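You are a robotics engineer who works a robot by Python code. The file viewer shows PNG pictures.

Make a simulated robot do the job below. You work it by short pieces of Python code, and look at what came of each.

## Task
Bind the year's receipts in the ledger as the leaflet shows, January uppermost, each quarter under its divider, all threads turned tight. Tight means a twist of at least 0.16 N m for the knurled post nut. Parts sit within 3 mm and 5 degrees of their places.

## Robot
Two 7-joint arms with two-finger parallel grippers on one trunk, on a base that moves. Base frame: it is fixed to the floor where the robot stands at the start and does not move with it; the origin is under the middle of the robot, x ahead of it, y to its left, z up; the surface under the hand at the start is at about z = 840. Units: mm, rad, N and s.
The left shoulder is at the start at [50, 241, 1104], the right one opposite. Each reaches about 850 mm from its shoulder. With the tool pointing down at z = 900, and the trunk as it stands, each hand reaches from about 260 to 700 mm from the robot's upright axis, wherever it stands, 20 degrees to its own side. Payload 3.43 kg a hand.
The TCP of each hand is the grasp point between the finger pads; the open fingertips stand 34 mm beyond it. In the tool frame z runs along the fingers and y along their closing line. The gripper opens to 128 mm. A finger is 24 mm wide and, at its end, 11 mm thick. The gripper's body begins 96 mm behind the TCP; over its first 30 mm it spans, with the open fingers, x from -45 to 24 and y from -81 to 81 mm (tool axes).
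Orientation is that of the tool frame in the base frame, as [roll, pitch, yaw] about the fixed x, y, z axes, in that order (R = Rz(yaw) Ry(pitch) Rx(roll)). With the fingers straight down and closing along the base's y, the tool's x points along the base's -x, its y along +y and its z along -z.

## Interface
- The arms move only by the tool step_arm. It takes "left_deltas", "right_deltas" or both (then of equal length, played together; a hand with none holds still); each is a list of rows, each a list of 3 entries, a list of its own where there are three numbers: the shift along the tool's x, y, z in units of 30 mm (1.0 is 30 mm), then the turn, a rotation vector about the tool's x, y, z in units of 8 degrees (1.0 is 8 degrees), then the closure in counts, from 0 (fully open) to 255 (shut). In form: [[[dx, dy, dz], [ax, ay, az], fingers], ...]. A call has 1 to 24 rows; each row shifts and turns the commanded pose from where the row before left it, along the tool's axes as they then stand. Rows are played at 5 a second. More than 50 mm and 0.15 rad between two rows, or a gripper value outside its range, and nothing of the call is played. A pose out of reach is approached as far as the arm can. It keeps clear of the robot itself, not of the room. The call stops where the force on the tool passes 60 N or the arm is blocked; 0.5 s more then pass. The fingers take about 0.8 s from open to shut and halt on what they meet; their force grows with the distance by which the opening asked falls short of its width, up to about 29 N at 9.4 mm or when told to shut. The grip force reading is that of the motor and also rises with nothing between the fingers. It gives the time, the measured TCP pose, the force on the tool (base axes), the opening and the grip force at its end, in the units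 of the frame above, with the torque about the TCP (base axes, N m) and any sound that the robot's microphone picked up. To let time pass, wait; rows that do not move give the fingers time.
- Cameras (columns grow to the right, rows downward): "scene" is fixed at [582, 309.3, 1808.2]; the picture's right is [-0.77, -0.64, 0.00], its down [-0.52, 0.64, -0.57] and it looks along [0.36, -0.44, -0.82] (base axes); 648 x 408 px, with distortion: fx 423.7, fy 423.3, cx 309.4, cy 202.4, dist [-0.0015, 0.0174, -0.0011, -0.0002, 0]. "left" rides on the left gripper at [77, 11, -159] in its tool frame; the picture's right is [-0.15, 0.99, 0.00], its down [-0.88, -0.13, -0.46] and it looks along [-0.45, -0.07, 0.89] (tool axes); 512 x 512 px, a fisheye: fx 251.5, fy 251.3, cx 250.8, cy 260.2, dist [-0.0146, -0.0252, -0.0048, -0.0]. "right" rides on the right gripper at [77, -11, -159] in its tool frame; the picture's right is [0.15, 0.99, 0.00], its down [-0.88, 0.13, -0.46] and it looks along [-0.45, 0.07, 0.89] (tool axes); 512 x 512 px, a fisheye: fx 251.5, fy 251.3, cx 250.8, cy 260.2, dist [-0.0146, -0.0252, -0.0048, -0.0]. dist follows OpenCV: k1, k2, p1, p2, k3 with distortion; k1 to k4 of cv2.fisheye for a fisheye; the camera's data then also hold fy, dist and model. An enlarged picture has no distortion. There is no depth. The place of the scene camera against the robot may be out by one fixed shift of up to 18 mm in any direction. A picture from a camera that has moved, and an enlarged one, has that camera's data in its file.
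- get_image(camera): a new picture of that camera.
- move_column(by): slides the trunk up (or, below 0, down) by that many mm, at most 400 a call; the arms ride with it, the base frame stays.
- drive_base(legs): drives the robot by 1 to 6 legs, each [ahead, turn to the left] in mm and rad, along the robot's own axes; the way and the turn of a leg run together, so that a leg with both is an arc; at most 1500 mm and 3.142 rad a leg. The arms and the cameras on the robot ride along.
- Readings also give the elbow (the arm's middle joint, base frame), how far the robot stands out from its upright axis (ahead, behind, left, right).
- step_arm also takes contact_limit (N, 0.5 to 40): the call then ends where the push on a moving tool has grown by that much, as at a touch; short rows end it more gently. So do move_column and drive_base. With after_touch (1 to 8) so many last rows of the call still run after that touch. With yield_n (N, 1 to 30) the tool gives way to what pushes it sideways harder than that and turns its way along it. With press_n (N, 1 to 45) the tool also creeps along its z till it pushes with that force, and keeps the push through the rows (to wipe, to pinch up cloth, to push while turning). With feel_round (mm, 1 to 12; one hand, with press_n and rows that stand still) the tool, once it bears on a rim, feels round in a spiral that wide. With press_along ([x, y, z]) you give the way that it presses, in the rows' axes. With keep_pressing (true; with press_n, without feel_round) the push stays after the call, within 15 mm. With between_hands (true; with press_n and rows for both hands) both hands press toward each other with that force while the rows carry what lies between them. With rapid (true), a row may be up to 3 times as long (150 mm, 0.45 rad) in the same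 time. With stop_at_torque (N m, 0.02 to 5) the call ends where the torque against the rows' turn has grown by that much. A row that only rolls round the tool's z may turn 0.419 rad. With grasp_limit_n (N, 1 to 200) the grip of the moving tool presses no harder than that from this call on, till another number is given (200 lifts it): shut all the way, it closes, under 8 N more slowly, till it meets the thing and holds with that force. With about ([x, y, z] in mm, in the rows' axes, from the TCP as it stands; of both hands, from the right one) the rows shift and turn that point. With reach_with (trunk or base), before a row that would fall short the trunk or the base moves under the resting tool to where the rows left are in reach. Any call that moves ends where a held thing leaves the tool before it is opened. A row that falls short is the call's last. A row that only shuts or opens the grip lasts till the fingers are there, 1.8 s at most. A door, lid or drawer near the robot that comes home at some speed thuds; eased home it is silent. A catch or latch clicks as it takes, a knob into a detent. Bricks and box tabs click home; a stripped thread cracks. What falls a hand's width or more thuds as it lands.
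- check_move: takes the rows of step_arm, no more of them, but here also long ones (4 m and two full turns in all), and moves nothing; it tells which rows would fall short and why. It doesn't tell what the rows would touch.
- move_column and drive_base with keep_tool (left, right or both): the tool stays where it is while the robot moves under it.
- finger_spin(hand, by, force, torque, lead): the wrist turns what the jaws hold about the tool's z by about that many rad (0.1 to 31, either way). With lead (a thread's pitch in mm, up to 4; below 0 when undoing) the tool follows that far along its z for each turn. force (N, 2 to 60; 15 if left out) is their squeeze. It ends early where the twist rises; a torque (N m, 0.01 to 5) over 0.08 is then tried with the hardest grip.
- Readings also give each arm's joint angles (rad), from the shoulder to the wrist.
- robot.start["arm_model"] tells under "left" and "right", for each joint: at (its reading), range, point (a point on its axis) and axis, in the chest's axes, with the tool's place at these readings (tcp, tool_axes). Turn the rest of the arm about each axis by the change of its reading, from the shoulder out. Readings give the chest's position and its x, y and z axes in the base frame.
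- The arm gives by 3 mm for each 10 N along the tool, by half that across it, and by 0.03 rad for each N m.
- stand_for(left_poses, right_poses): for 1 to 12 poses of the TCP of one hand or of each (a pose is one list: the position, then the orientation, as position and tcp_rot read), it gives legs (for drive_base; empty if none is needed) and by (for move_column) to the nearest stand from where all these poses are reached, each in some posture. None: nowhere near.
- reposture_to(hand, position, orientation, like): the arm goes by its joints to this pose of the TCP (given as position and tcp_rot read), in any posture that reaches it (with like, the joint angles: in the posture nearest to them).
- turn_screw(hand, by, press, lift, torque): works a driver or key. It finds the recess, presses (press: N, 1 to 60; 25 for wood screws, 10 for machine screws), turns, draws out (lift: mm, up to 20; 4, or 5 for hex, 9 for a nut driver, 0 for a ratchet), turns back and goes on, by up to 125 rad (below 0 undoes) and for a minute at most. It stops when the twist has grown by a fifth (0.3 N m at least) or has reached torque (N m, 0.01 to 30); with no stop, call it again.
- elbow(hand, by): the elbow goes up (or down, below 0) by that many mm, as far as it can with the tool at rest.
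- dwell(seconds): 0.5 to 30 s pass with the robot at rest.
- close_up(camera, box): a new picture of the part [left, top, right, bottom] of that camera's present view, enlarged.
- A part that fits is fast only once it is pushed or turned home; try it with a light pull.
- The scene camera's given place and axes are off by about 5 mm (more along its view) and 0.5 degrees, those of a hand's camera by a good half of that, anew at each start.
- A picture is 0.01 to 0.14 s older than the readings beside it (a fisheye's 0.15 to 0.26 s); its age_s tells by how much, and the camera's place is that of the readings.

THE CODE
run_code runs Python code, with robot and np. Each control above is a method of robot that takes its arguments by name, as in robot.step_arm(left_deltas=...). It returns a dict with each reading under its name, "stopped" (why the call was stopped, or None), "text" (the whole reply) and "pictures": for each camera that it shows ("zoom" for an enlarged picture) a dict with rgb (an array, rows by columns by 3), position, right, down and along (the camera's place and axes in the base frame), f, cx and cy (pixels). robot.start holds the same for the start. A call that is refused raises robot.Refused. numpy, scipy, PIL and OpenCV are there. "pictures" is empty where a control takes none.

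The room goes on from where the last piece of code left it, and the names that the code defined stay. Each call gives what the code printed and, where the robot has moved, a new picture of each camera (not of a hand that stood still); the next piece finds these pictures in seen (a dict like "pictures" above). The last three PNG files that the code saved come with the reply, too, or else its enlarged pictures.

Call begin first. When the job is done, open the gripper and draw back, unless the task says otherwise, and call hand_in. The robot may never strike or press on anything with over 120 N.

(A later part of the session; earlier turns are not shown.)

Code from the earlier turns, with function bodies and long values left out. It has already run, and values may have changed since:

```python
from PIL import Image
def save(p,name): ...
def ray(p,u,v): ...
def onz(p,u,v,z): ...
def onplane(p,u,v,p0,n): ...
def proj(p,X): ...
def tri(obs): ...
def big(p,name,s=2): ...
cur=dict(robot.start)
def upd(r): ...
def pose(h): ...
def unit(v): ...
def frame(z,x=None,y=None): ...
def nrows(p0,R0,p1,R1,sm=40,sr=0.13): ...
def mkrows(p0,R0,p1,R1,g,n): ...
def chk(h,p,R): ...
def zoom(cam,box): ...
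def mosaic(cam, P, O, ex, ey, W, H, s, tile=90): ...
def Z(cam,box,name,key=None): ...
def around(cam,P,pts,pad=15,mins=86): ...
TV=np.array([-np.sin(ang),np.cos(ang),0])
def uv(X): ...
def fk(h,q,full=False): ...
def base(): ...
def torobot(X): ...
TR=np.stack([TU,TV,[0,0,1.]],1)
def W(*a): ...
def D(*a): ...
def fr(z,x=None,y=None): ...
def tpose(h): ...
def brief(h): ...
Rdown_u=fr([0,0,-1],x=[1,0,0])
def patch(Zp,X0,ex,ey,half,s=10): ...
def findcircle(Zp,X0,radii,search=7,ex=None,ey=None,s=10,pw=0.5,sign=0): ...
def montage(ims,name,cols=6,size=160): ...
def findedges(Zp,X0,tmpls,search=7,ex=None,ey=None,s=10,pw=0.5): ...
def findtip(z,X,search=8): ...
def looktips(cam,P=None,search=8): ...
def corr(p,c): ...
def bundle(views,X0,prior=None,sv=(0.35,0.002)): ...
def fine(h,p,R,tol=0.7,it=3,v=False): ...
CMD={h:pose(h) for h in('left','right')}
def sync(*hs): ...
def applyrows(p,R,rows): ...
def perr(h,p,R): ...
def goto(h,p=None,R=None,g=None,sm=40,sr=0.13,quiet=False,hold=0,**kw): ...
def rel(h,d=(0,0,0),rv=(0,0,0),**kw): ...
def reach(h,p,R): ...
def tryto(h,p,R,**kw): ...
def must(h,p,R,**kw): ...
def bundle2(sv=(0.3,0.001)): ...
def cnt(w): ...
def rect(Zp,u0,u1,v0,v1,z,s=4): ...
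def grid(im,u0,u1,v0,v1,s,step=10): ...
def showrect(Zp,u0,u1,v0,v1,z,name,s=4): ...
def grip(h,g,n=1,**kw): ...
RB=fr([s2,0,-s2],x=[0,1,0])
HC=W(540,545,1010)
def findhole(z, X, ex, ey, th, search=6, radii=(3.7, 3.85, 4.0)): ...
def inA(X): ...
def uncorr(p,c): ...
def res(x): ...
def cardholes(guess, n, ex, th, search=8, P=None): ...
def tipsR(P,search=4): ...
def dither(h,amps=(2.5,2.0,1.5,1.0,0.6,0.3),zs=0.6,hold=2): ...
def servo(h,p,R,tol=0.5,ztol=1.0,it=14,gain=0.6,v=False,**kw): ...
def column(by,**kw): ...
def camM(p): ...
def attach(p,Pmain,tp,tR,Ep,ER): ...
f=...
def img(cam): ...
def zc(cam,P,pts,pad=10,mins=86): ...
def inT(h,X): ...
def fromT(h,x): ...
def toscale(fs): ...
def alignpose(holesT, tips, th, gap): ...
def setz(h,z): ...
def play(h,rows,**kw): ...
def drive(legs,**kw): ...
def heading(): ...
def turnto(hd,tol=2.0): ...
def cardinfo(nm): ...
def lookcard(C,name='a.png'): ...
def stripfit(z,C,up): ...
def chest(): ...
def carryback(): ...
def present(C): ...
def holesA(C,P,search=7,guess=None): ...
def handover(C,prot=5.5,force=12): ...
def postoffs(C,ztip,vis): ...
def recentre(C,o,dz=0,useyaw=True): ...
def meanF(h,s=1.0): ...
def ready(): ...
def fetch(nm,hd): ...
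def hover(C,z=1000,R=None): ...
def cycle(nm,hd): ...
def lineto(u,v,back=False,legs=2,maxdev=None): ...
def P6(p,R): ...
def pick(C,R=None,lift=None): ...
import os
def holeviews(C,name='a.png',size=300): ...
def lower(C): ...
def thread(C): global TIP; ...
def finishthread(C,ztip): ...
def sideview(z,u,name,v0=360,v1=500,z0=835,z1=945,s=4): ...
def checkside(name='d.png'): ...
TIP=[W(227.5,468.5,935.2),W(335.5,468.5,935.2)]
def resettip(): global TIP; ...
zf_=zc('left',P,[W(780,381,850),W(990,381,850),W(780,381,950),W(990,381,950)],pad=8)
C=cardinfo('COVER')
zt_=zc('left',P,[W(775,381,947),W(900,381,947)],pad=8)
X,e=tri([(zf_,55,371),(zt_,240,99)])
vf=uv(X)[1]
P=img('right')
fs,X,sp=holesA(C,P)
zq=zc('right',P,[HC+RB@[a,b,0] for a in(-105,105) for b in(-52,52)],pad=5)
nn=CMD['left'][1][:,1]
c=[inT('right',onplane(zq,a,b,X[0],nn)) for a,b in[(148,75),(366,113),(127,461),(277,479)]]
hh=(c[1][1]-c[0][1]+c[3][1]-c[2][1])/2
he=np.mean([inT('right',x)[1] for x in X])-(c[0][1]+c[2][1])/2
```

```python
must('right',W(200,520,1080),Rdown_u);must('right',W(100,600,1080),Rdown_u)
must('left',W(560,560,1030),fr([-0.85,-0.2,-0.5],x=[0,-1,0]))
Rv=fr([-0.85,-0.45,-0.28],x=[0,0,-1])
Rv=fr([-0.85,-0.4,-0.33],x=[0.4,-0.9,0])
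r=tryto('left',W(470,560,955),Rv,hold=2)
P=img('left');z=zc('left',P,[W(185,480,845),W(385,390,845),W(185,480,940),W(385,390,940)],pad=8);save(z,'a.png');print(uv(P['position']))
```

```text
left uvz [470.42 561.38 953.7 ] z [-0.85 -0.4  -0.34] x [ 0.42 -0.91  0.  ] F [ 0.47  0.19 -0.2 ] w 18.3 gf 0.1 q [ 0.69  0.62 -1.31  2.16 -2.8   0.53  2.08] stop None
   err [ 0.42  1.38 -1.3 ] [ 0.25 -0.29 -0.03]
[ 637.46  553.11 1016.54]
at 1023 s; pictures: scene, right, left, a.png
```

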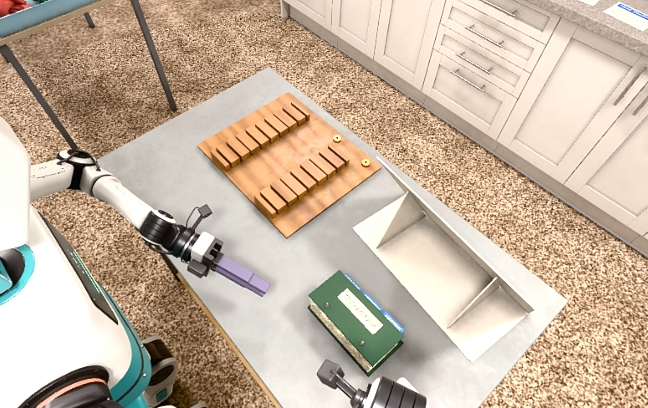

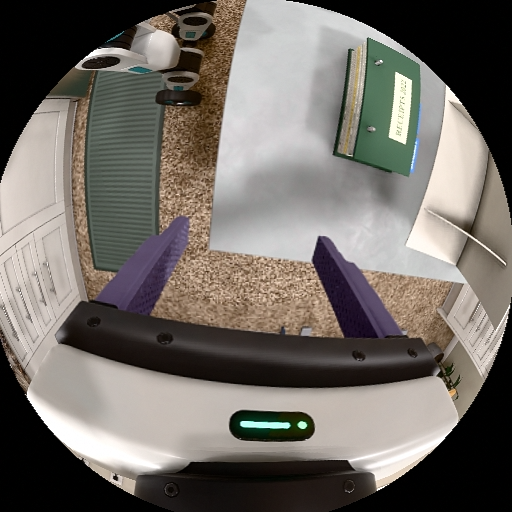

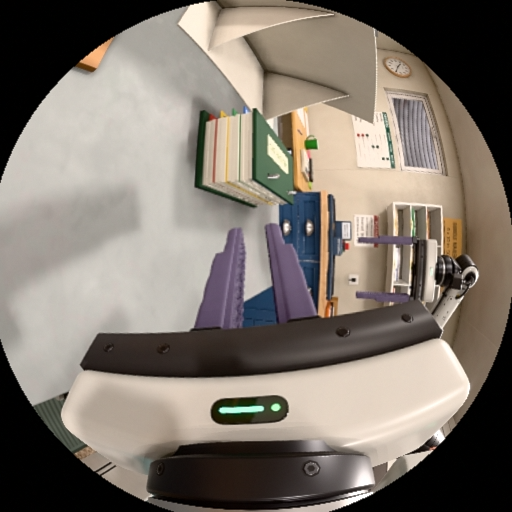

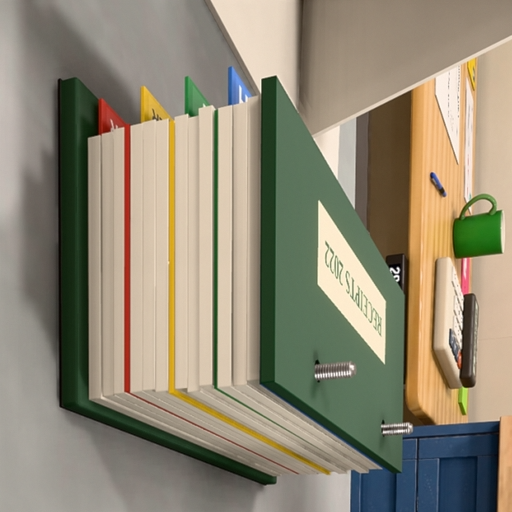

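```python
z=zc('left',P,[W(336.4,466.4,927)],mins=60)
d=unit((np.array(z['position'])-W(336.4,466.4,927))*[1,1,0]);ex_=np.cross([0,0,1],d)
Image.fromarray(patch(z,W(336.4,466.4,927),ex_,np.array([0,0,-1.]),15,14)).save('b.png')
must('left',W(560,560,1030),fr([-0.85,-0.2,-0.5],x=[0,-1,0]))
ready();turnto(-160)
def Rtilt(deg): 
    a=np.radians(deg);return fr([0,-np.sin(a),-np.cos(a)],x=[0,1,0])
must('left',W(620,330,1060),fr([0,-0.1,-1],x=[-0.7,0.7,0]),g=cnt(44))
r=tryto('left',W(680,120,960),Rtilt(25),hold=2)
P=img('left');NUT=[W(619,70,860),W(745,75,860)]
zn=zc('left',P,NUT,pad=25);save(zn,'a.png');showrect(zn,590,790,30,130,860,'c.png',s=4)
```

```text
base (array([553.01, 941.51]), np.float64(-159.85387359482834))
left uvz [681.49 119.06 961.6 ] z [ 0.01 -0.42 -0.91] x [ 0.    0.91 -0.42] F [-0.22 -0.45  0.5 ] w 44.1 gf 0.1 q [ 1.5   2.09 -1.68  1.42 -1.77  1.05 -2.52] stop None
   err [ 1.49 -0.94  1.6 ] [ 0.02 -0.34  0.12]
at 1037 s; pictures: scene, right, left, b.png, a.png, c.png
```

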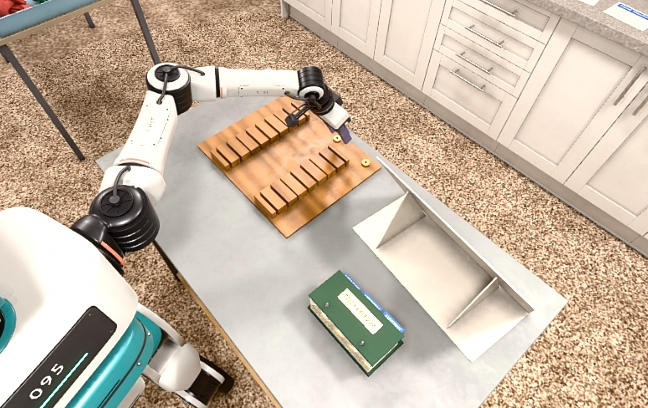

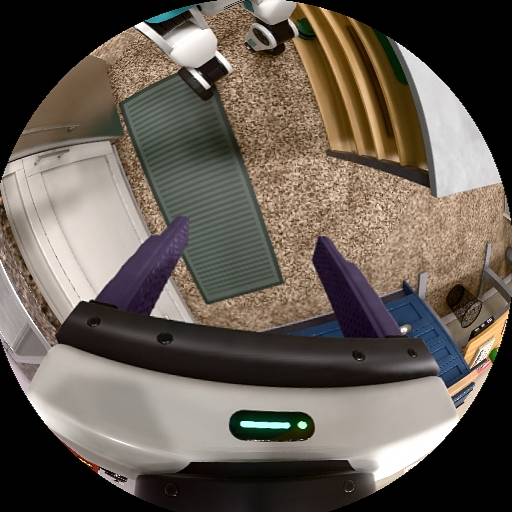

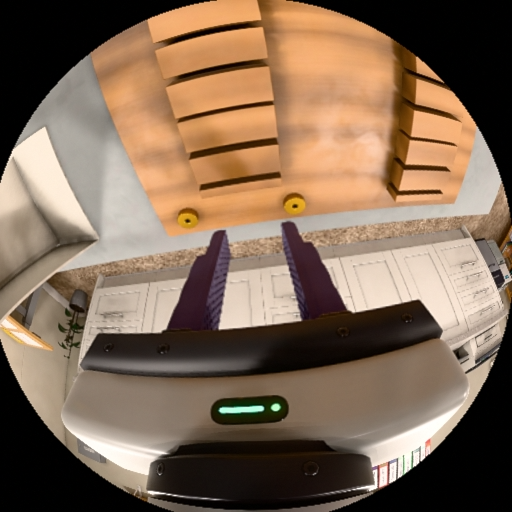

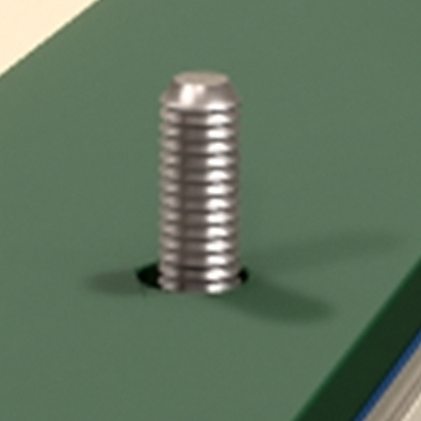

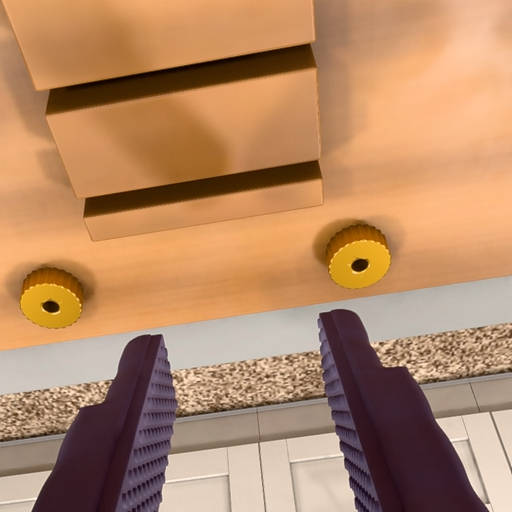

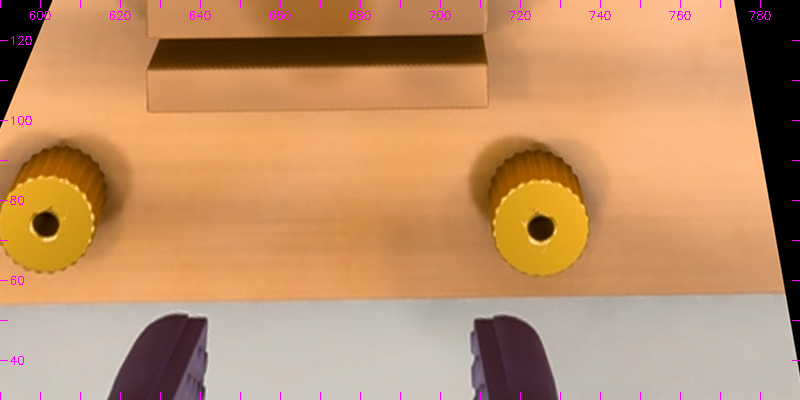

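```python
def findnut(z,X,search=6):
    tm=[]
    for k in(0.96,0.98,1.0,1.02,1.04):
        T=[[11.7*k*np.cos(t),11.7*k*np.sin(t),np.cos(t),np.sin(t)] for t in np.linspace(0,2*np.pi,60,endpoint=False)]
        T+=[[3.4*k*np.cos(t),3.4*k*np.sin(t),np.cos(t),np.sin(t)] for t in np.linspace(0,2*np.pi,20,endpoint=False)]
        tm.append((k,np.array(T)))
    return findedges(z,X,tm,search=search)
NUT=[W(601.5,74,860),W(725.3,73,860)]
f0=[findnut(zn,X) for X in NUT]
R15=Rtilt(15)
def tcpfor(X,R,off): return X-R@np.array(off,float)
r=tryto('left',tcpfor(NUT[1]+[0,0,25],R15,[4,0,28]),R15,g=cnt(38),hold=2)
P=img('left');f1=[findnut(zc('left',P,[X]),X) for X in NUT]
for a,b in zip(f0,f1):
    X,e=tri([(a['Z'],*a['px']),(b['Z'],*b['px'])]);print(uv(a['X']),a['r'],uv(b['X']),b['r'],uv(X),e)
montage([f['vis'] for f in f0+f1],'a.png',size=200)
```

```text
left uvz [723.59  79.9  913.3 ] z [-0.   -0.25 -0.97] x [ 0.    0.97 -0.25] F [-0.71  0.58 -0.4 ] w 38.1 gf 0.1 q [ 1.61  1.82 -1.92  0.77 -1.39  1.1  -2.98] stop None
   err [-1.71  3.52  0.22] [ 0.33  0.09 -0.07]
[601.5  74.2 860. ] 1.02 [605.2  72.7 860. ] 1.0 [597.42  65.35 849.19] [0.44, 0.44]
[725.1  73.3 860. ] 1.02 [728.2  70.9 860. ] 1.02 [727.61  61.91 846.56] [0.3, 0.3]
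at 1038 s; pictures: scene, left, a.png
```

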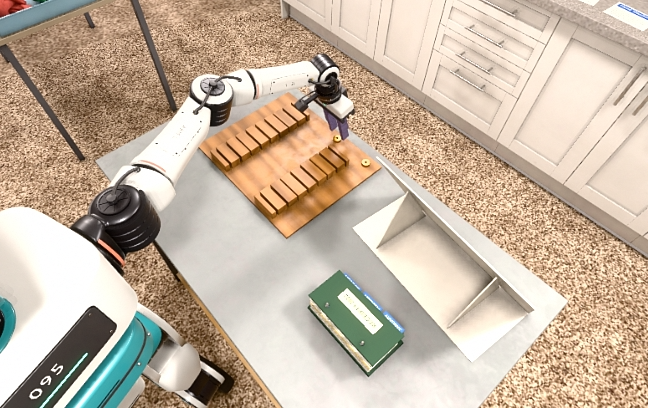

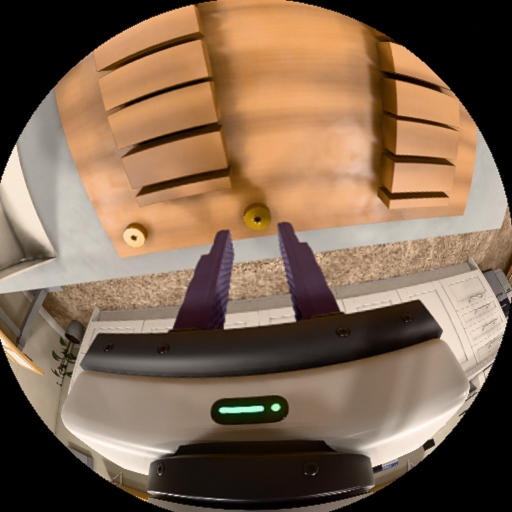

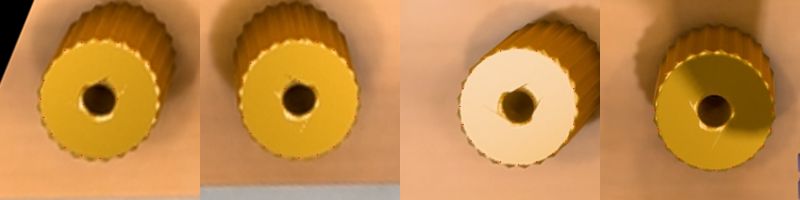

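```python
def Rt(deg,x): 
    a=np.radians(deg);return fr([0,-np.sin(a),-np.cos(a)],x=x)
must('left',W(715,130,980),Rt(15,[-0.3,1,0]));must('left',W(715,130,980),Rt(15,[-1,0,0]));R15=Rt(15,[0,-1,0]);must('left',W(715,130,980),R15)
NUT=[W(603,73.5,861),W(726.5,72.5,861)]
must('left',tcpfor(NUT[1]+[0,0,25],R15,[-4,0,28]),R15,hold=2,quiet=False)
P=img('left');f2=[findnut(zc('left',P,[X]),X) for X in NUT]
for a,b in zip(f0,f2):
    X,e=tri([(a['Z'],*a['px']),(b['Z'],*b['px'])]);print(uv(b['X']),b['r'],uv(X),e)
montage([f['vis'] for f in f2],'a.png',size=200)
```

```text
left uvz [727.48  77.45 914.7 ] z [-0.   -0.26 -0.97] x [-0.   -0.97  0.26] F [-0.22  0.67  0.1 ] w 38.1 gf 0.1 q [ 1.55  1.83 -1.84  0.77 -1.4   1.12  0.15] stop None
   err [0.98 1.57 0.62] [ 0.16  0.03 -0.19]
[606.2  74.7 861. ] 1.0 [603.46  74.85 859.76] [1.92, 1.92]
[728.3  73.7 861. ] 1.02 [726.71  73.59 860.19] [1.64, 1.64]
at 1047 s; pictures: scene, left, a.png
```

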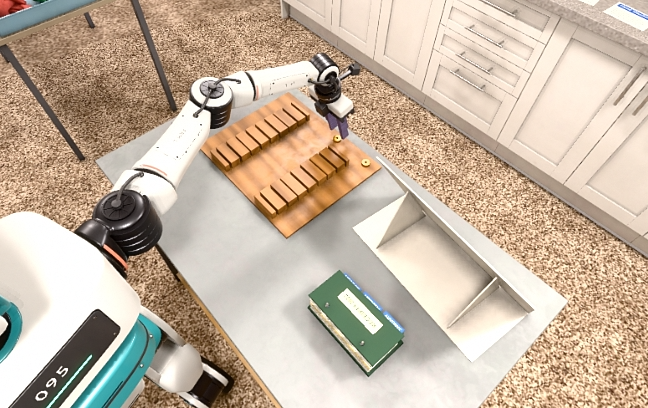

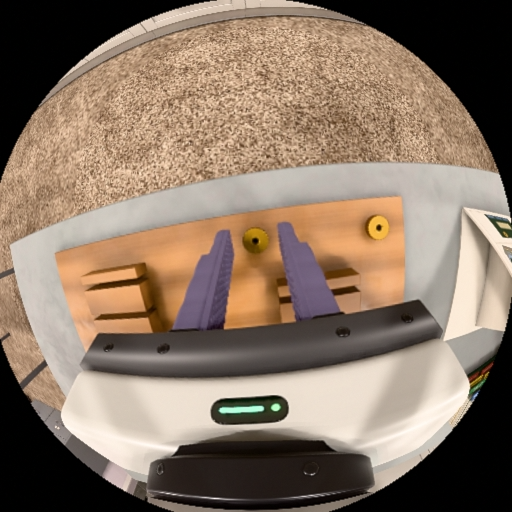

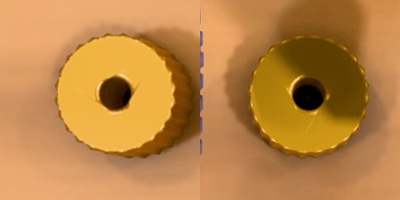

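```python
def touchdown(h,zmin,lim=3,back=1.0):
    r=goto(h,setz(h,zmin),contact_limit=lim,sm=1.5,quiet=True) 
    z=CMD[h][0][2]
    if r['stopped']: rel(h,[0,0,back],hold=1)
    return bool(r['stopped']),z
must('left',W(727.3,79.5,905),R15,hold=1)
print(touchdown('left',881))
grip('left',cnt(28),1);grip('left',255,3);brief('left')
assert 20<cur['left_width']<25.5
NG=dict(z=CMD['left'][0][2])
r=rel('left',[0,0,40],contact_limit=6,hold=2);brief('left')
P=img('left');save(zc('left',P,[fromT('left',[0,0,30])]),'a.png')
```

```text
left uvz [727.8   80.76 883.6 ] z [-0.   -0.26 -0.97] x [-0.   -0.97  0.26] F [ 0.47  0.19 -0.3 ] w 38.1 gf 0.0 q [ 1.59  1.8  -2.05  0.76 -1.26  1.    0.14] stop stopped in row 16 (left hand): the force on the tool changed by as much as was asked; the commanded pose now lies on the row's line, as far along as the tool got
   err [0.5  1.26 2.6 ] [ 0.05  0.09 -0.21]
(True, np.float64(883.6))
left uvz [727.28  80.26 884.8 ] z [-0.   -0.26 -0.97] x [-0.   -0.97  0.26] F [ 0.22 -0.67  0.4 ] w 23.4 gf 28.3 q [ 1.59  1.8  -2.04  0.76 -1.27  1.    0.14] stop None
left uvz [725.16  80.18 925.5 ] z [-0.   -0.26 -0.97] x [-0.   -0.97  0.26] F [ 0.6 -0.5  0.4] w 23.4 gf 29.1 q [ 1.51  1.84 -1.8   0.81 -1.4   1.11  0.17] stop None
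at 1056 s; pictures: scene, left, a.png
```

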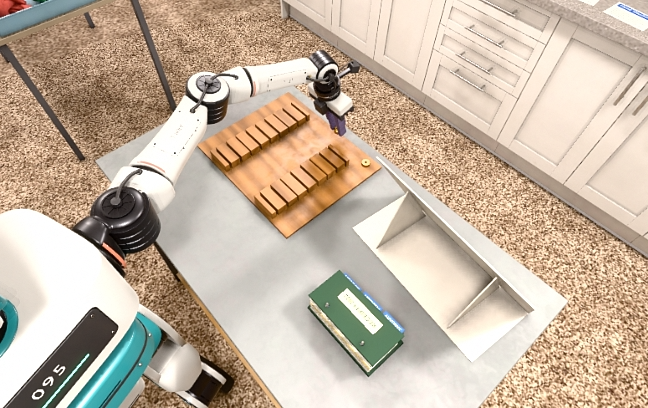

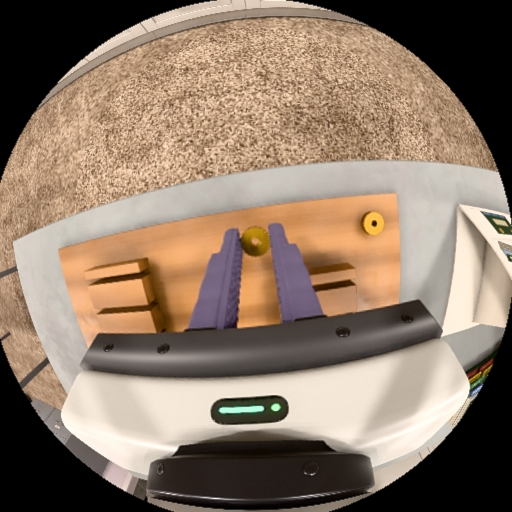

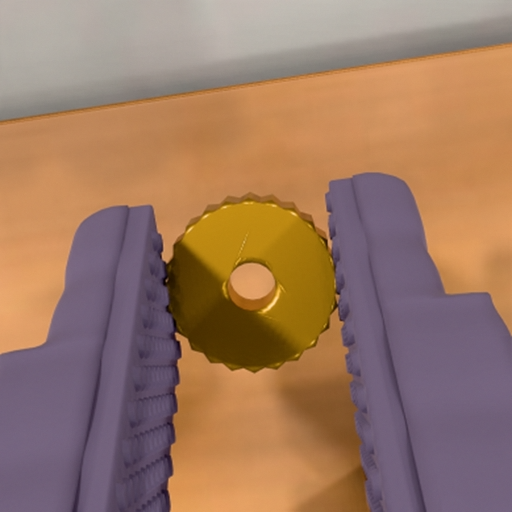

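```python
def setnut(u,v):
    must('left',setz('left',960),R15)
    must('left',W(600,300,980),R15);must('left',W(u,v+6,960),R15);must('left',W(u,v+6,890),R15,hold=1)
    print('touch',touchdown('left',870,lim=2.5,back=0.3))
    grip('left',cnt(38),3);rel('left',[0,0,60],hold=1);brief('left')
setnut(480,440)
P=img('left');f=findnut(zc('left',P,[W(480,440,850)]),W(480,440,850));print(uv(f['X']),f['r']);montage([f['vis']],'a.png',size=200)
```

```text
NOT MOVED left hand would fall short: row 5 (row 5: joint 4 at its end (1 is at the shoulder); short by 17.0 mm and 0.0 rad; the last pose is in reach with the trunk moved by -100.0 mm; with reach_with the robot looks for a place from which the rows are in reach)
Traceback (most recent call last):
  File "code92", line 7, in <module>
    setnut(480,440)
    ~~~~~~^^^^^^^^^
  File "code92", line 4, in setnut
    must('left',W(600,300,980),R15);must('left',W(u,v+6,960),R15);must('left',W(u,v+6,890),R15,hold=1)
                                    ~~~~^^^^^^^^^^^^^^^^^^^^^^^^^
  File "code24", line 46, in must
    if r is None or r['stopped']: raise RuntimeError('move failed '+h)
                                  ^^^^^^^^^^^^^^^^^^^^^^^^^^^^^^^^^^^^
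RuntimeError: move failed left
at 1058 s; pictures: scene, left
```

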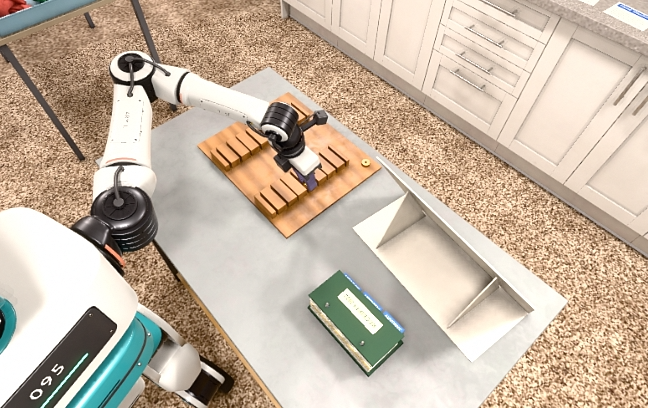

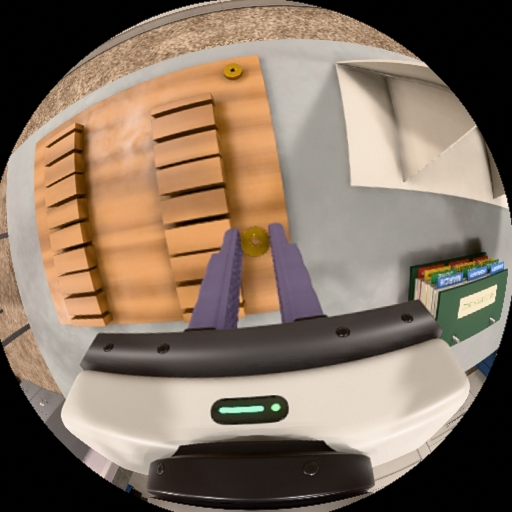

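```python
def setnut(u,v):
    must('left',W(u,v+6,960),R15);must('left',W(u,v+6,890),R15,hold=1)
    print('touch',touchdown('left',870,lim=2.5,back=0.3))
    grip('left',cnt(38),3);rel('left',[0,0,60],hold=1);brief('left')
setnut(485,402)
P=img('left');f=findnut(zc('left',P,[W(485,402,850)]),W(485,402,850));print(uv(f['X']),f['r']);montage([f['vis']],'a.png',size=200)
```

```text
left uvz [485.47 409.44 876.8 ] z [-0.   -0.26 -0.97] x [-0.   -0.97  0.26] F [-0.49 -0.09 -0.4 ] w 23.4 gf 29.2 q [ 1.2   1.85 -1.72  2.35 -2.14  1.21  1.87] stop stopped in row 12 (left hand): the force on the tool changed by as much as was asked; the commanded pose now lies on the row's line, as far along as the tool got
   err [0.47 1.44 6.8 ] [-0.01  0.09 -0.21]
touch (True, np.float64(876.8))
left uvz [485.85 410.12 937.8 ] z [-0.   -0.26 -0.97] x [-0.   -0.97  0.26] F [ 0.73  0.44 -0.3 ] w 38.2 gf 0.1 q [ 1.27  1.94 -1.53  2.41 -1.95  1.36  1.76] stop None
[486.3 401.9 850. ] 1.02
at 1066 s; pictures: scene, left, a.png
```

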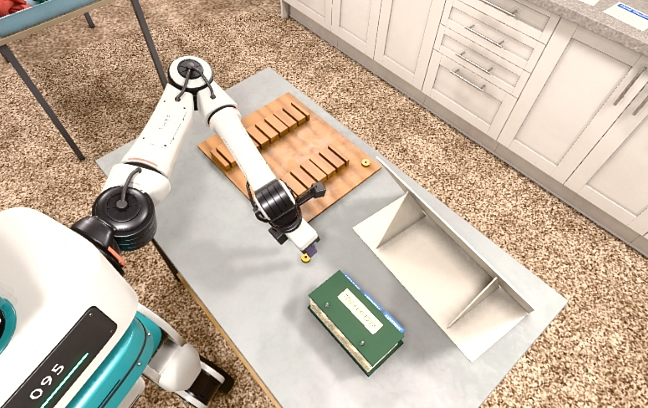

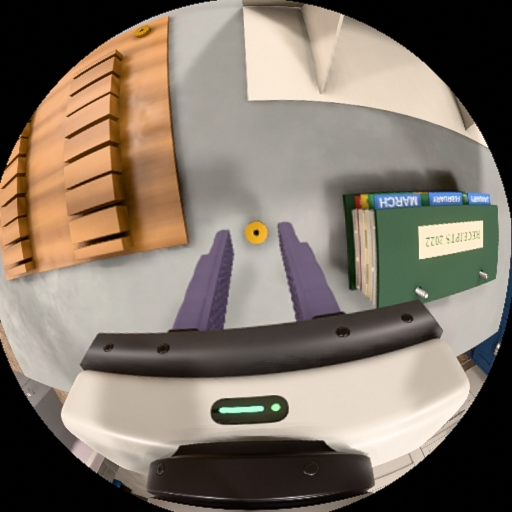

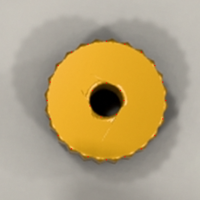

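```python
must('left',W(520,395,970),R15);must('left',W(630,300,970),R15);must('left',W(615,130,950),R15)
must('left',W(604.5,80,914),R15,hold=2,quiet=False)
P=img('left');f=findnut(zc('left',P,[W(605,74.5,859)]),W(605,74.5,859));X=uv(f['X']);print(X,f['r'],f['score']);montage([f['vis']],'a.png',size=200)
assert abs(X[0]-605)<4.5 and abs(X[1]-74.5)<4.5
must('left',W(X[0]-1,X[1]+5.8,900),R15,hold=1)
print(touchdown('left',879))
grip('left',cnt(28),1);grip('left',255,3);brief('left')
assert 20<cur['left_width']<25.5
r=rel('left',[0,0,40],contact_limit=6,hold=2);brief('left')
```

```text
left uvz [605.05  81.94 916.  ] z [-0.   -0.26 -0.97] x [-0.   -0.97  0.26] F [ 1.24  0.43 -0.3 ] w 38.2 gf 0.1 q [ 1.34  1.69 -1.68  0.94 -1.46  1.08  0.48] stop None
   err [0.55 1.94 2.  ] [ 0.22  0.09 -0.26]
[603.8  75.  859. ] 1.02 2.4297354221343994
left uvz [602.92  82.47 884.3 ] z [-0.   -0.26 -0.97] x [-0.   -0.97  0.26] F [ 0.64 -0.19  0.3 ] w 38.2 gf 0.1 q [ 1.28  1.65 -1.76  0.92 -1.37  0.97  0.48] stop stopped in row 13 (left hand): the force on the tool changed by as much as was asked; the commanded pose now lies on the row's line, as far along as the tool got
   err [0.12 1.67 5.3 ] [ 0.05  0.14 -0.22]
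(True, np.float64(884.3))
left uvz [603.09  83.82 884.2 ] z [-0.   -0.26 -0.97] x [-0.   -0.97  0.26] F [ 0.32  0.46 -0.1 ] w 23.5 gf 29.0 q [ 1.28  1.65 -1.76  0.92 -1.38  0.98  0.48] stop None
left uvz [602.57  81.6  923.7 ] z [-0.   -0.26 -0.97] x [-0.   -0.97  0.26] F [-0.55  0.81 -1.3 ] w 23.5 gf 29.1 q [ 1.32  1.7  -1.63  0.97 -1.49  1.1   0.5 ] stop None
at 1079 s; pictures: scene, left, a.png
```

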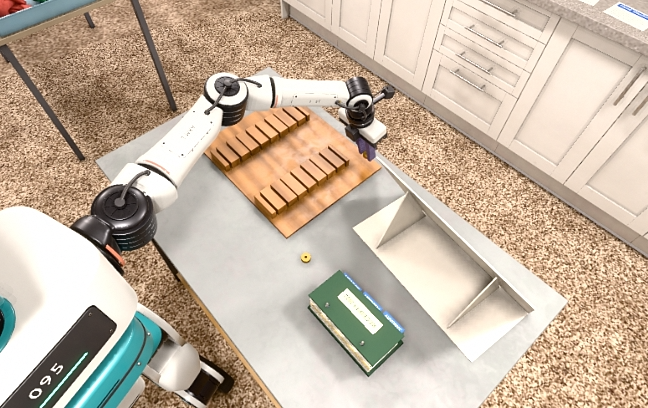

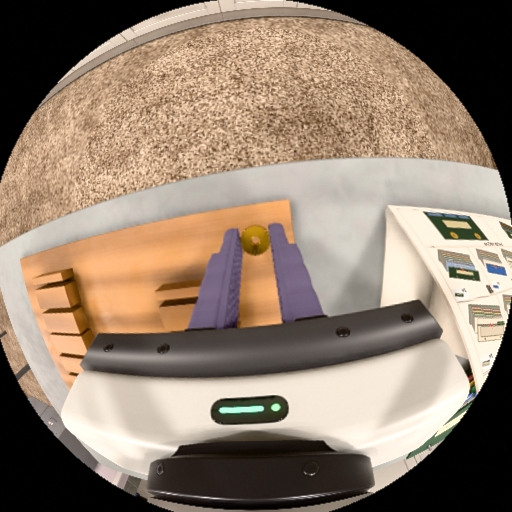

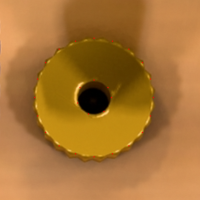

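```python
must('left',W(625,130,955),R15);must('left',W(630,300,970),R15);must('left',W(540,361,965),R15)
setnut(485,355)
must('left',W(560,370,1000),R15);must('left',W(600,370,1100),fr([0,0,-1],x=[-0.7,-0.7,0]))
turnto(-90)
must('left',W(760,540,1100),fr([0,0,-1],x=[-0.7,-0.7,0]))
must('right',W(450,450,1020),Rdown_u,g=cnt(38))
must('right',W(486,402,915),Rdown_u,hold=2,quiet=False)
P=img('right');f=findnut(zc('right',P,[W(486,402,851)]),W(486,402,851));print(uv(f['X']),f['r'],f['score']);montage([f['vis']],'a.png',size=200)
```

```text
left uvz [485.99 364.73 876.7 ] z [-0.   -0.26 -0.97] x [-0.   -0.97  0.26] F [0.01 0.51 0.4 ] w 23.5 gf 29.2 q [ 1.16  1.86 -1.65  2.2  -2.06  1.14  1.72] stop stopped in row 11 (left hand): the force on the tool changed by as much as was asked; the commanded pose now lies on the row's line, as far along as the tool got
   err [0.99 3.73 6.7 ] [ 0.05  0.03 -0.25]
touch (True, np.float64(876.7))
left uvz [486.17 361.51 939.4 ] z [-0.   -0.26 -0.97] x [-0.   -0.97  0.26] F [ 0.19 -0.47  0.5 ] w 38.7 gf 0.0 q [ 1.21  1.94 -1.48  2.25 -1.9   1.29  1.61] stop None
base (array([554.19, 944.57]), np.float64(-91.38541707669495))
right uvz [486.43 401.28 916.5 ] z [-0.  0. -1.] x [ 1.  0. -0.] F [-0.28 -0.15 -0.1 ] w 37.9 gf 0.0 q [ 1.74  0.15 -2.07  1.18 -1.22  1.21 -0.67] stop None
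   err [ 0.43 -0.72  1.5 ] [0.15 0.17 0.17]
[486.6 402.  851. ] 1.02 2.7262167930603027
at 1102 s; pictures: scene, right, left, a.png
```

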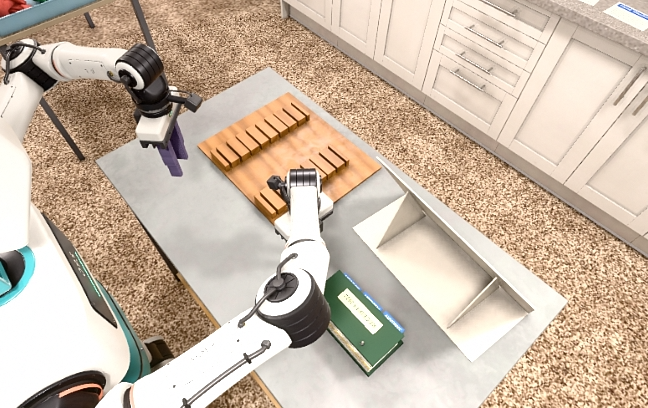

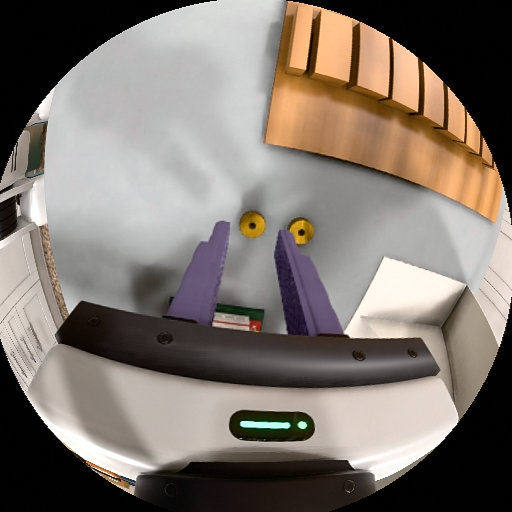

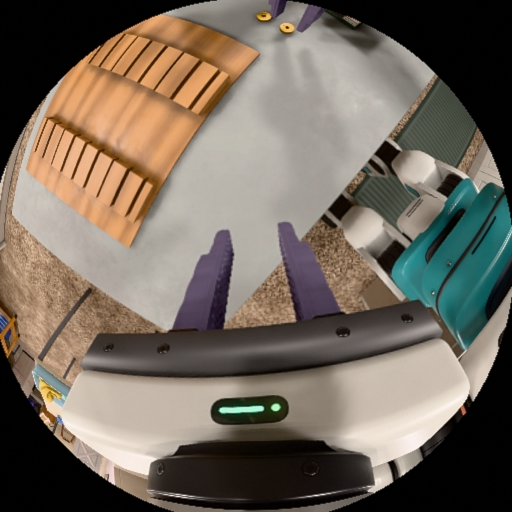

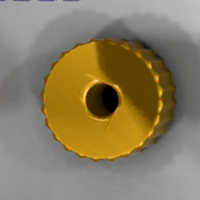

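```python
Rdown_v=fr([0,0,-1],x=[0,1,0])
def takenut(X):
    must('right',W(X[0],X[1],912),Rdown_v,g=cnt(33));must('right',W(X[0],X[1],890),Rdown_v,hold=1)
    ok,z=touchdown('right',868,lim=2.5,back=1.5);print('table at TCP z',z,ok)
    assert ok and z<879
    grip('right',cnt(27),1);grip('right',cnt(12),3,grasp_limit_n=10);w1=cur['right_width']
    grip('right',cnt(32),2);goto('right',None,Rdown_u,sr=0.13,hold=1,quiet=True)
    grip('right',cnt(27),1);grip('right',255,4,grasp_limit_n=20);print(w1,cur['right_width'],cur['right_gripper_force'])
    assert 21<cur['right_width']<25.5
    N=dict(ztab=z-34,lift=CMD['right'][0][2]-z)
    r=rel('right',[0,0,30],contact_limit=6,hold=1)
    N['zb']=34+N['lift'];N['zt']=N['zb']-10
    P=img('right');Xn=fromT('right',[0,0,N['zt']]);z=zc('right',P,[Xn]);f=findnut(z,Xn,3);N['c']=inT('right',f['X']);print('nut in tool',N['c'],f['r'],f['score'])
    montage([f['vis'],np.asarray(z['rgb']).astype(np.uint8)],'a.png',size=300)
    return N
N=takenut(uv(f['X']))
```

```text
right uvz [485.56 403.87 873.3 ] z [ 0. -0. -1.] x [-0.  1. -0.] F [-0.03  0.71  0.4 ] w 33.9 gf 0.1 q [ 1.61  0.17 -1.99  1.16 -1.36  1.21 -2.23] stop stopped in row 14 (right hand): the force on the tool changed by as much as was asked; the commanded pose now lies on the row's line, as far along as the tool got
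   err [-1.04  1.87  5.3 ] [-0.23 -0.15  0.24]
table at TCP z 873.3 True
24.0 23.4 19.6
nut in tool [-0.2  0.2 25.5] 1.0 2.5014121532440186
at 1119 s; pictures: scene, right, a.png
```

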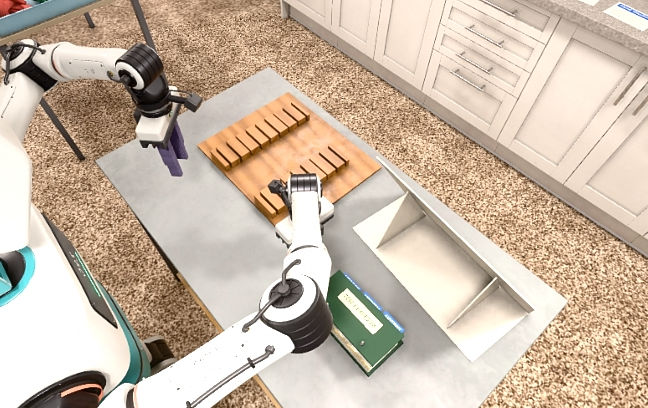

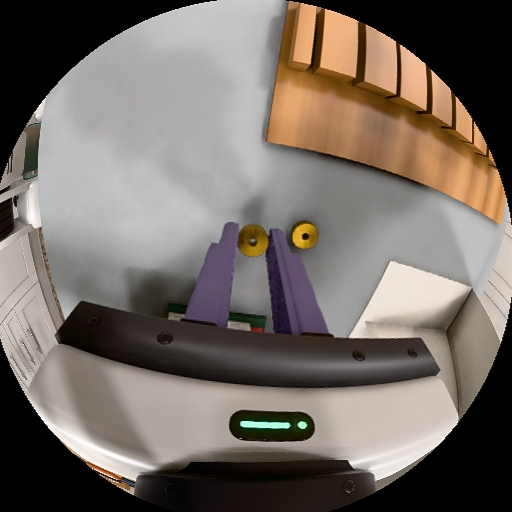

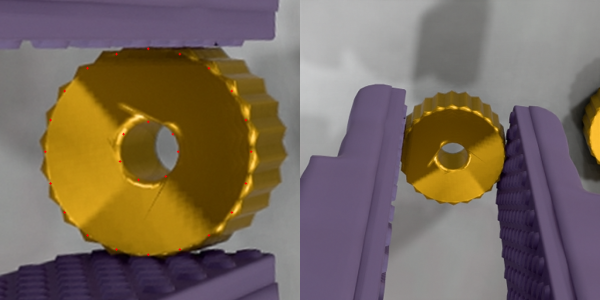

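```python
resettip()
def nutview(N,k):
    t=uv(TIP[k]);zv=935.2+N['zb']+6
    must('right',setz('right',1010),CMD['right'][1]);must('right',W(t[0],t[1]-24,1010),Rdown_v);must('right',W(t[0],t[1]-24,zv),Rdown_v,hold=2,quiet=False)
    P=img('right');ft=tipsR(P,5);print([uv(f['X']) for f in ft],np.linalg.norm(ft[0]['X']-ft[1]['X']),[round(f['score'],1) for f in ft])
    Xn=fromT('right',[0,0,N['zt']]);fn=findnut(zc('right',P,[Xn]),Xn,3);N['c']=inT('right',fn['X']);print('nut',N['c'])
    montage([f['vis'] for f in ft+[fn]],'a.png');return ft
ft=nutview(N,1);tp=toscale(ft);print([uv(x) for x in tp])
must('left',W(640,540,1040),fr([-0.7,-0.1,-0.7],x=[0,-1,0]))
must('left',W(520,500,985),fr([-0.95,-0.1,-0.28],x=[0.1,-1,0]),hold=1,quiet=False)
```

```text
right uvz [335.75 443.06 978.  ] z [ 0.  0. -1.] x [0. 1. 0.] F [-0.9  -0.06 -1.  ] w 23.3 gf 19.6 q [ 1.82  0.67 -1.91  1.59 -1.38  1.39 -2.3 ] stop None
   err [-0.75  0.76  1.3 ] [ 0.06 -0.03 -0.1 ]
[array([231.1, 467. , 935.2]), array([338.1, 466.9, 935.2])] 107.00004672896169 [4.1, 3.2]
nut [-0.   0.2 25.5]
[array([230.23, 466.52, 933.37]), array([338.23, 466.42, 933.37])]
left uvz [521.37 499.01 985.8 ] z [-0.95 -0.1  -0.28] x [ 0.11 -0.99  0.  ] F [-0.03  0.71  0.5 ] w 38.7 gf 0.2 q [ 0.92  0.78 -1.25  1.85 -1.06  0.5   0.51] stop None
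   err [ 1.37 -0.99  0.8 ] [ 0.04 -0.17  0.08]
at 1127 s; pictures: scene, right, left, a.png
```

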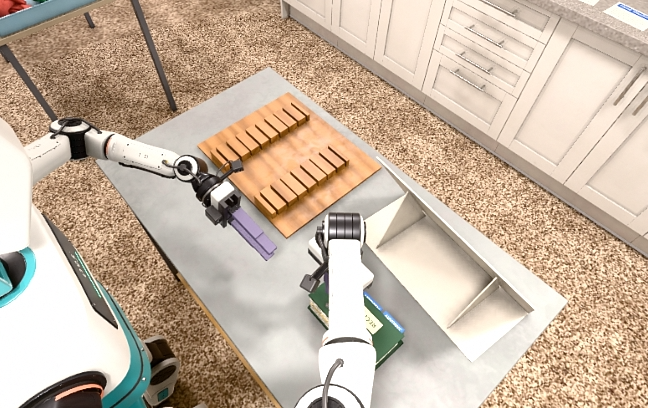

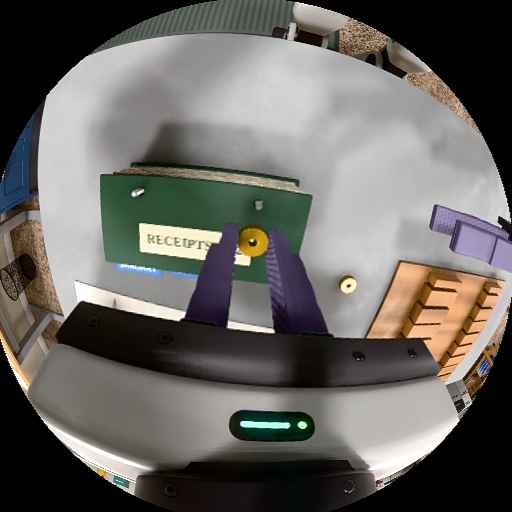

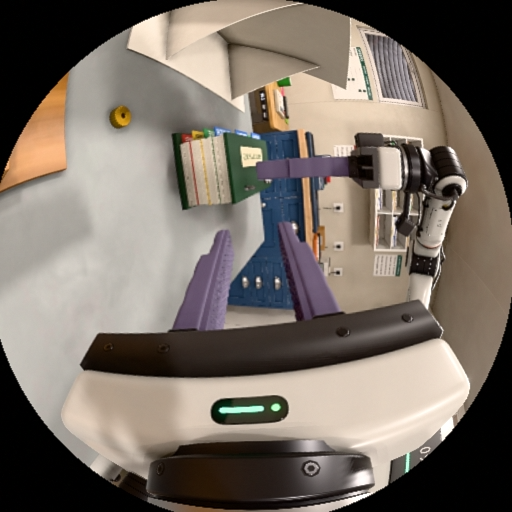

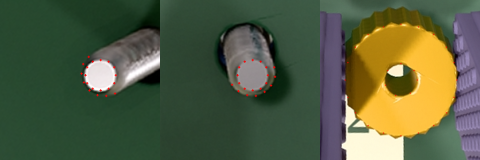

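```python
def overpost(N,t,gap):
    R=CMD['right'][1];return t+[0,0,gap+N['zb']]-R@np.array([N['c'][0],N['c'][1],0])
def sidepost(t,size=300):
    Pl=img('left');z=zc('left',Pl,[t],mins=70);d=unit((np.array(z['position'])-t)*[1,1,0]);e=np.cross([0,0,1],d)
    return patch(z,t+[0,0,2],e,np.array([0,0,-1.]),25,8)
def topnut(N):
    P=img('right');Xn=fromT('right',[0,0,N['zt']]);R=CMD['right'][1];return patch(zc('right',P,[Xn]),Xn,R[:,1],-R[:,0],22,9)
PT=tp[1].copy()
goto('right',overpost(N,PT,6),hold=0,quiet=True);goto('right',overpost(N,PT,4),hold=2)
montage([sidepost(PT),topnut(N)],'a.png',size=400)
```

```text
right uvz [336.5 468.8 974.9] z [-0.  0. -1.] x [0. 1. 0.] F [-0.66  0.29 -0.7 ] w 23.3 gf 18.8 q [ 1.85  0.72 -1.94  1.7  -1.38  1.36 -2.24] stop None
   err [-1.53  2.38  2.03] [ 0.11  0.03 -0.04]
at 1128 s; pictures: scene, right, a.png
```

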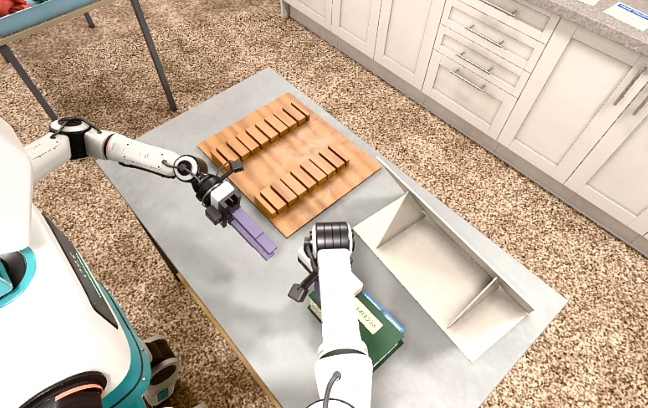

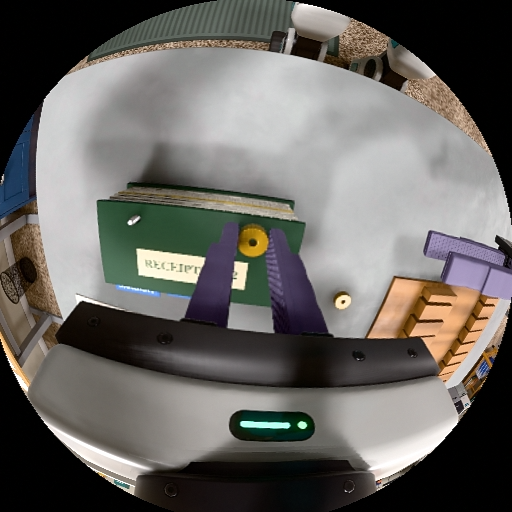

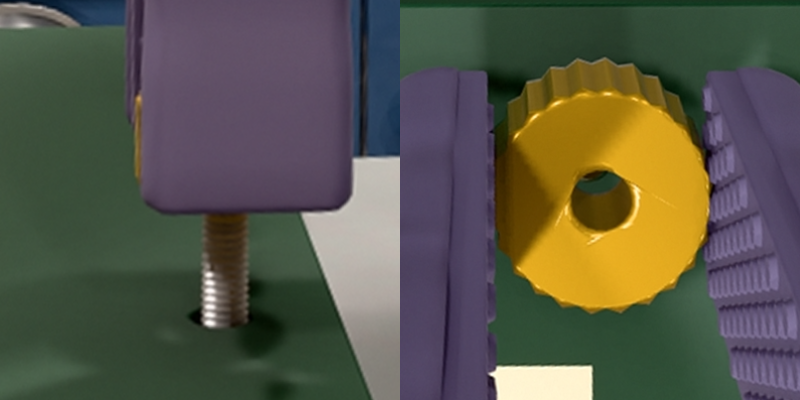

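```python
def drift(tref):
    P=img('right');f=findtip(zc('right',P,[tref]),tref,3);return TR.T@(f['X']-tref),f
d,f=drift(tp[0]);print('other tip appears shifted by',d,f['score'])
if np.hypot(d[0],d[1])>0.5:
    rel('right',D(d[0],d[1],0),hold=2);d2,f=drift(tp[0]+D(d[0],d[1],0));print(d2)
z0=CMD['right'][0][2]
ok,z=touchdown('right',z0-14,lim=2.5,back=0);print(ok,z,'nut bottom - tip',z-N['zb']-PT[2],meanF('right'))
montage([sidepost(PT),topnut(N)],'a.png',size=400)
```

```text
other tip appears shifted by [-0.9 -1.5  0. ] 4.190640449523926
[0.3 0.2 0. ]
right uvz [335.56 466.7  968.7 ] z [ 0.  0. -1.] x [0. 1. 0.] F [ 0.51 -0.01 -0.6 ] w 23.3 gf 18.8 q [ 1.84  0.72 -1.94  1.7  -1.39  1.36 -2.24] stop stopped in row 5 (right hand): the force on the tool changed by as much as was asked; the commanded pose now lies on the row's line, as far along as the tool got
   err [-1.58  1.78  9.83] [ 0.11 -0.09 -0.04]
True 968.7 nut bottom - tip -0.16744831174617048 [ 0.37  0.48 -0.38]
at 1132 s; pictures: scene, right, a.png
```

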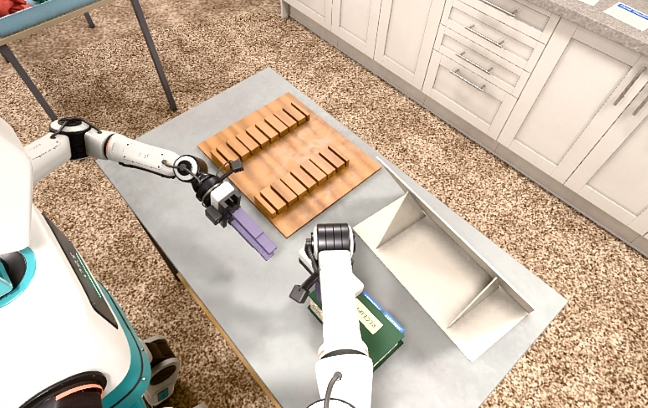

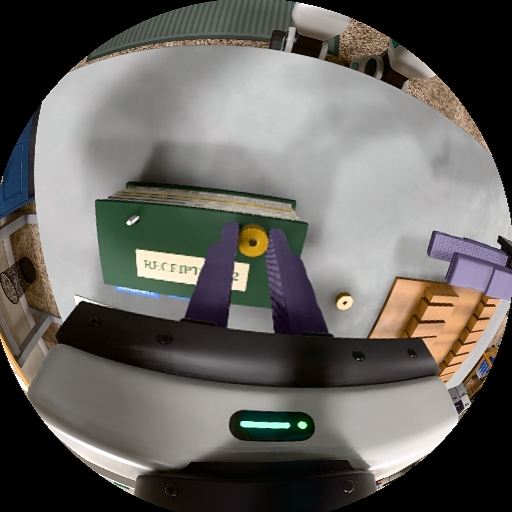

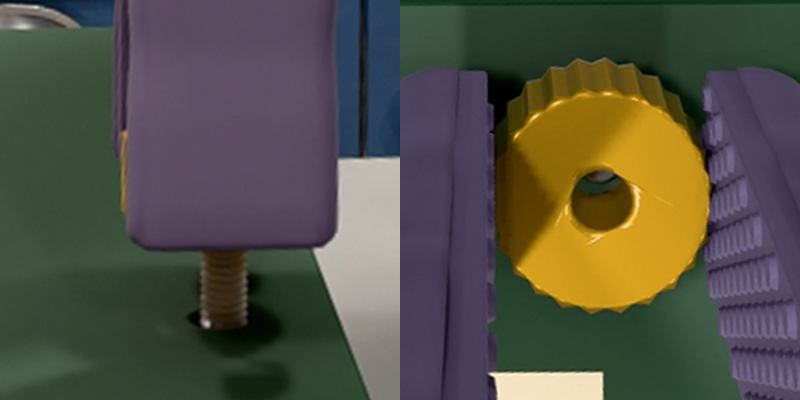

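```python
rel('right',D(0.3,0.7,0),hold=2)
zs=CMD['right'][0][2]
rows=[[[0,0,0],[0,0,0],255.]]*3+[[[0,0,0],[0,0,0.25/np.radians(8)],255.]]*19+[[[0,0,0],[0,0,0],255.]]*2
r=upd(robot.step_arm(right_deltas=rows,press_n=4))
print(r['text']);CMD['right']=applyrows(*CMD['right'],rows);print(zs,perr('right',*CMD['right']))
montage([sidepost(PT),topnut(N)],'a.png',size=400)
```

```text
t: 1137.7
left_position: [947.9, 27.0, 986.0]
left_tcp_rot: [1.861, -0.001, -1.643]
left_wrist_force: [0.8, -1.1, -0.1]
left_mean force: [-0.25, -0.1, 0.14]
left_moment: [0.01, -0.01, -0.05]
left_width: 38.7
left_gripper_force: 0.1
left_joint angles: [0.918, 0.775, -1.25, 1.854, -1.058, 0.501, 0.51]
left_elbow: [1446.6, 134.0, 1070.0]
right_position: [759.6, 28.2, 960.5]
right_tcp_rot: [-3.14, 0.006, 2.923]
right_wrist_force: [3.2, -0.4, 4.6]
right_mean force: [2.61, 0.45, 3.55]
right_moment: [0.06, -0.07, 0.03]
right_width: 23.3
right_gripper_force: 19.0
right_joint angles: [1.897, 0.691, -2.056, 1.702, -1.347, 1.271, 2.503]
right_elbow: [585.2, 259.1, 1280.4]
right joints allow a turn about the tool's z of: [0.524, -5.411]
trunk travel left (down, up): [-379.0, 22.0]
robot x, y, heading: [1058.7, 459.5, -1.773]
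stands out: [546.0, 280.0, 513.0, 497.0]
chest position: [1059.6, 457.6, 1208.2]
chest axes: [[-0.2005, -0.9797, 0.0004], [0.9797, -0.2005, -0.0004], [0.0005, 0.0003, 1.0]]
stops so far: 1
968.7 (array([-1.24,  1.49, -8.2 ]), array([-0.1 , -0.34, -0.17]))
at 1138 s; pictures: scene, right, a.png
```

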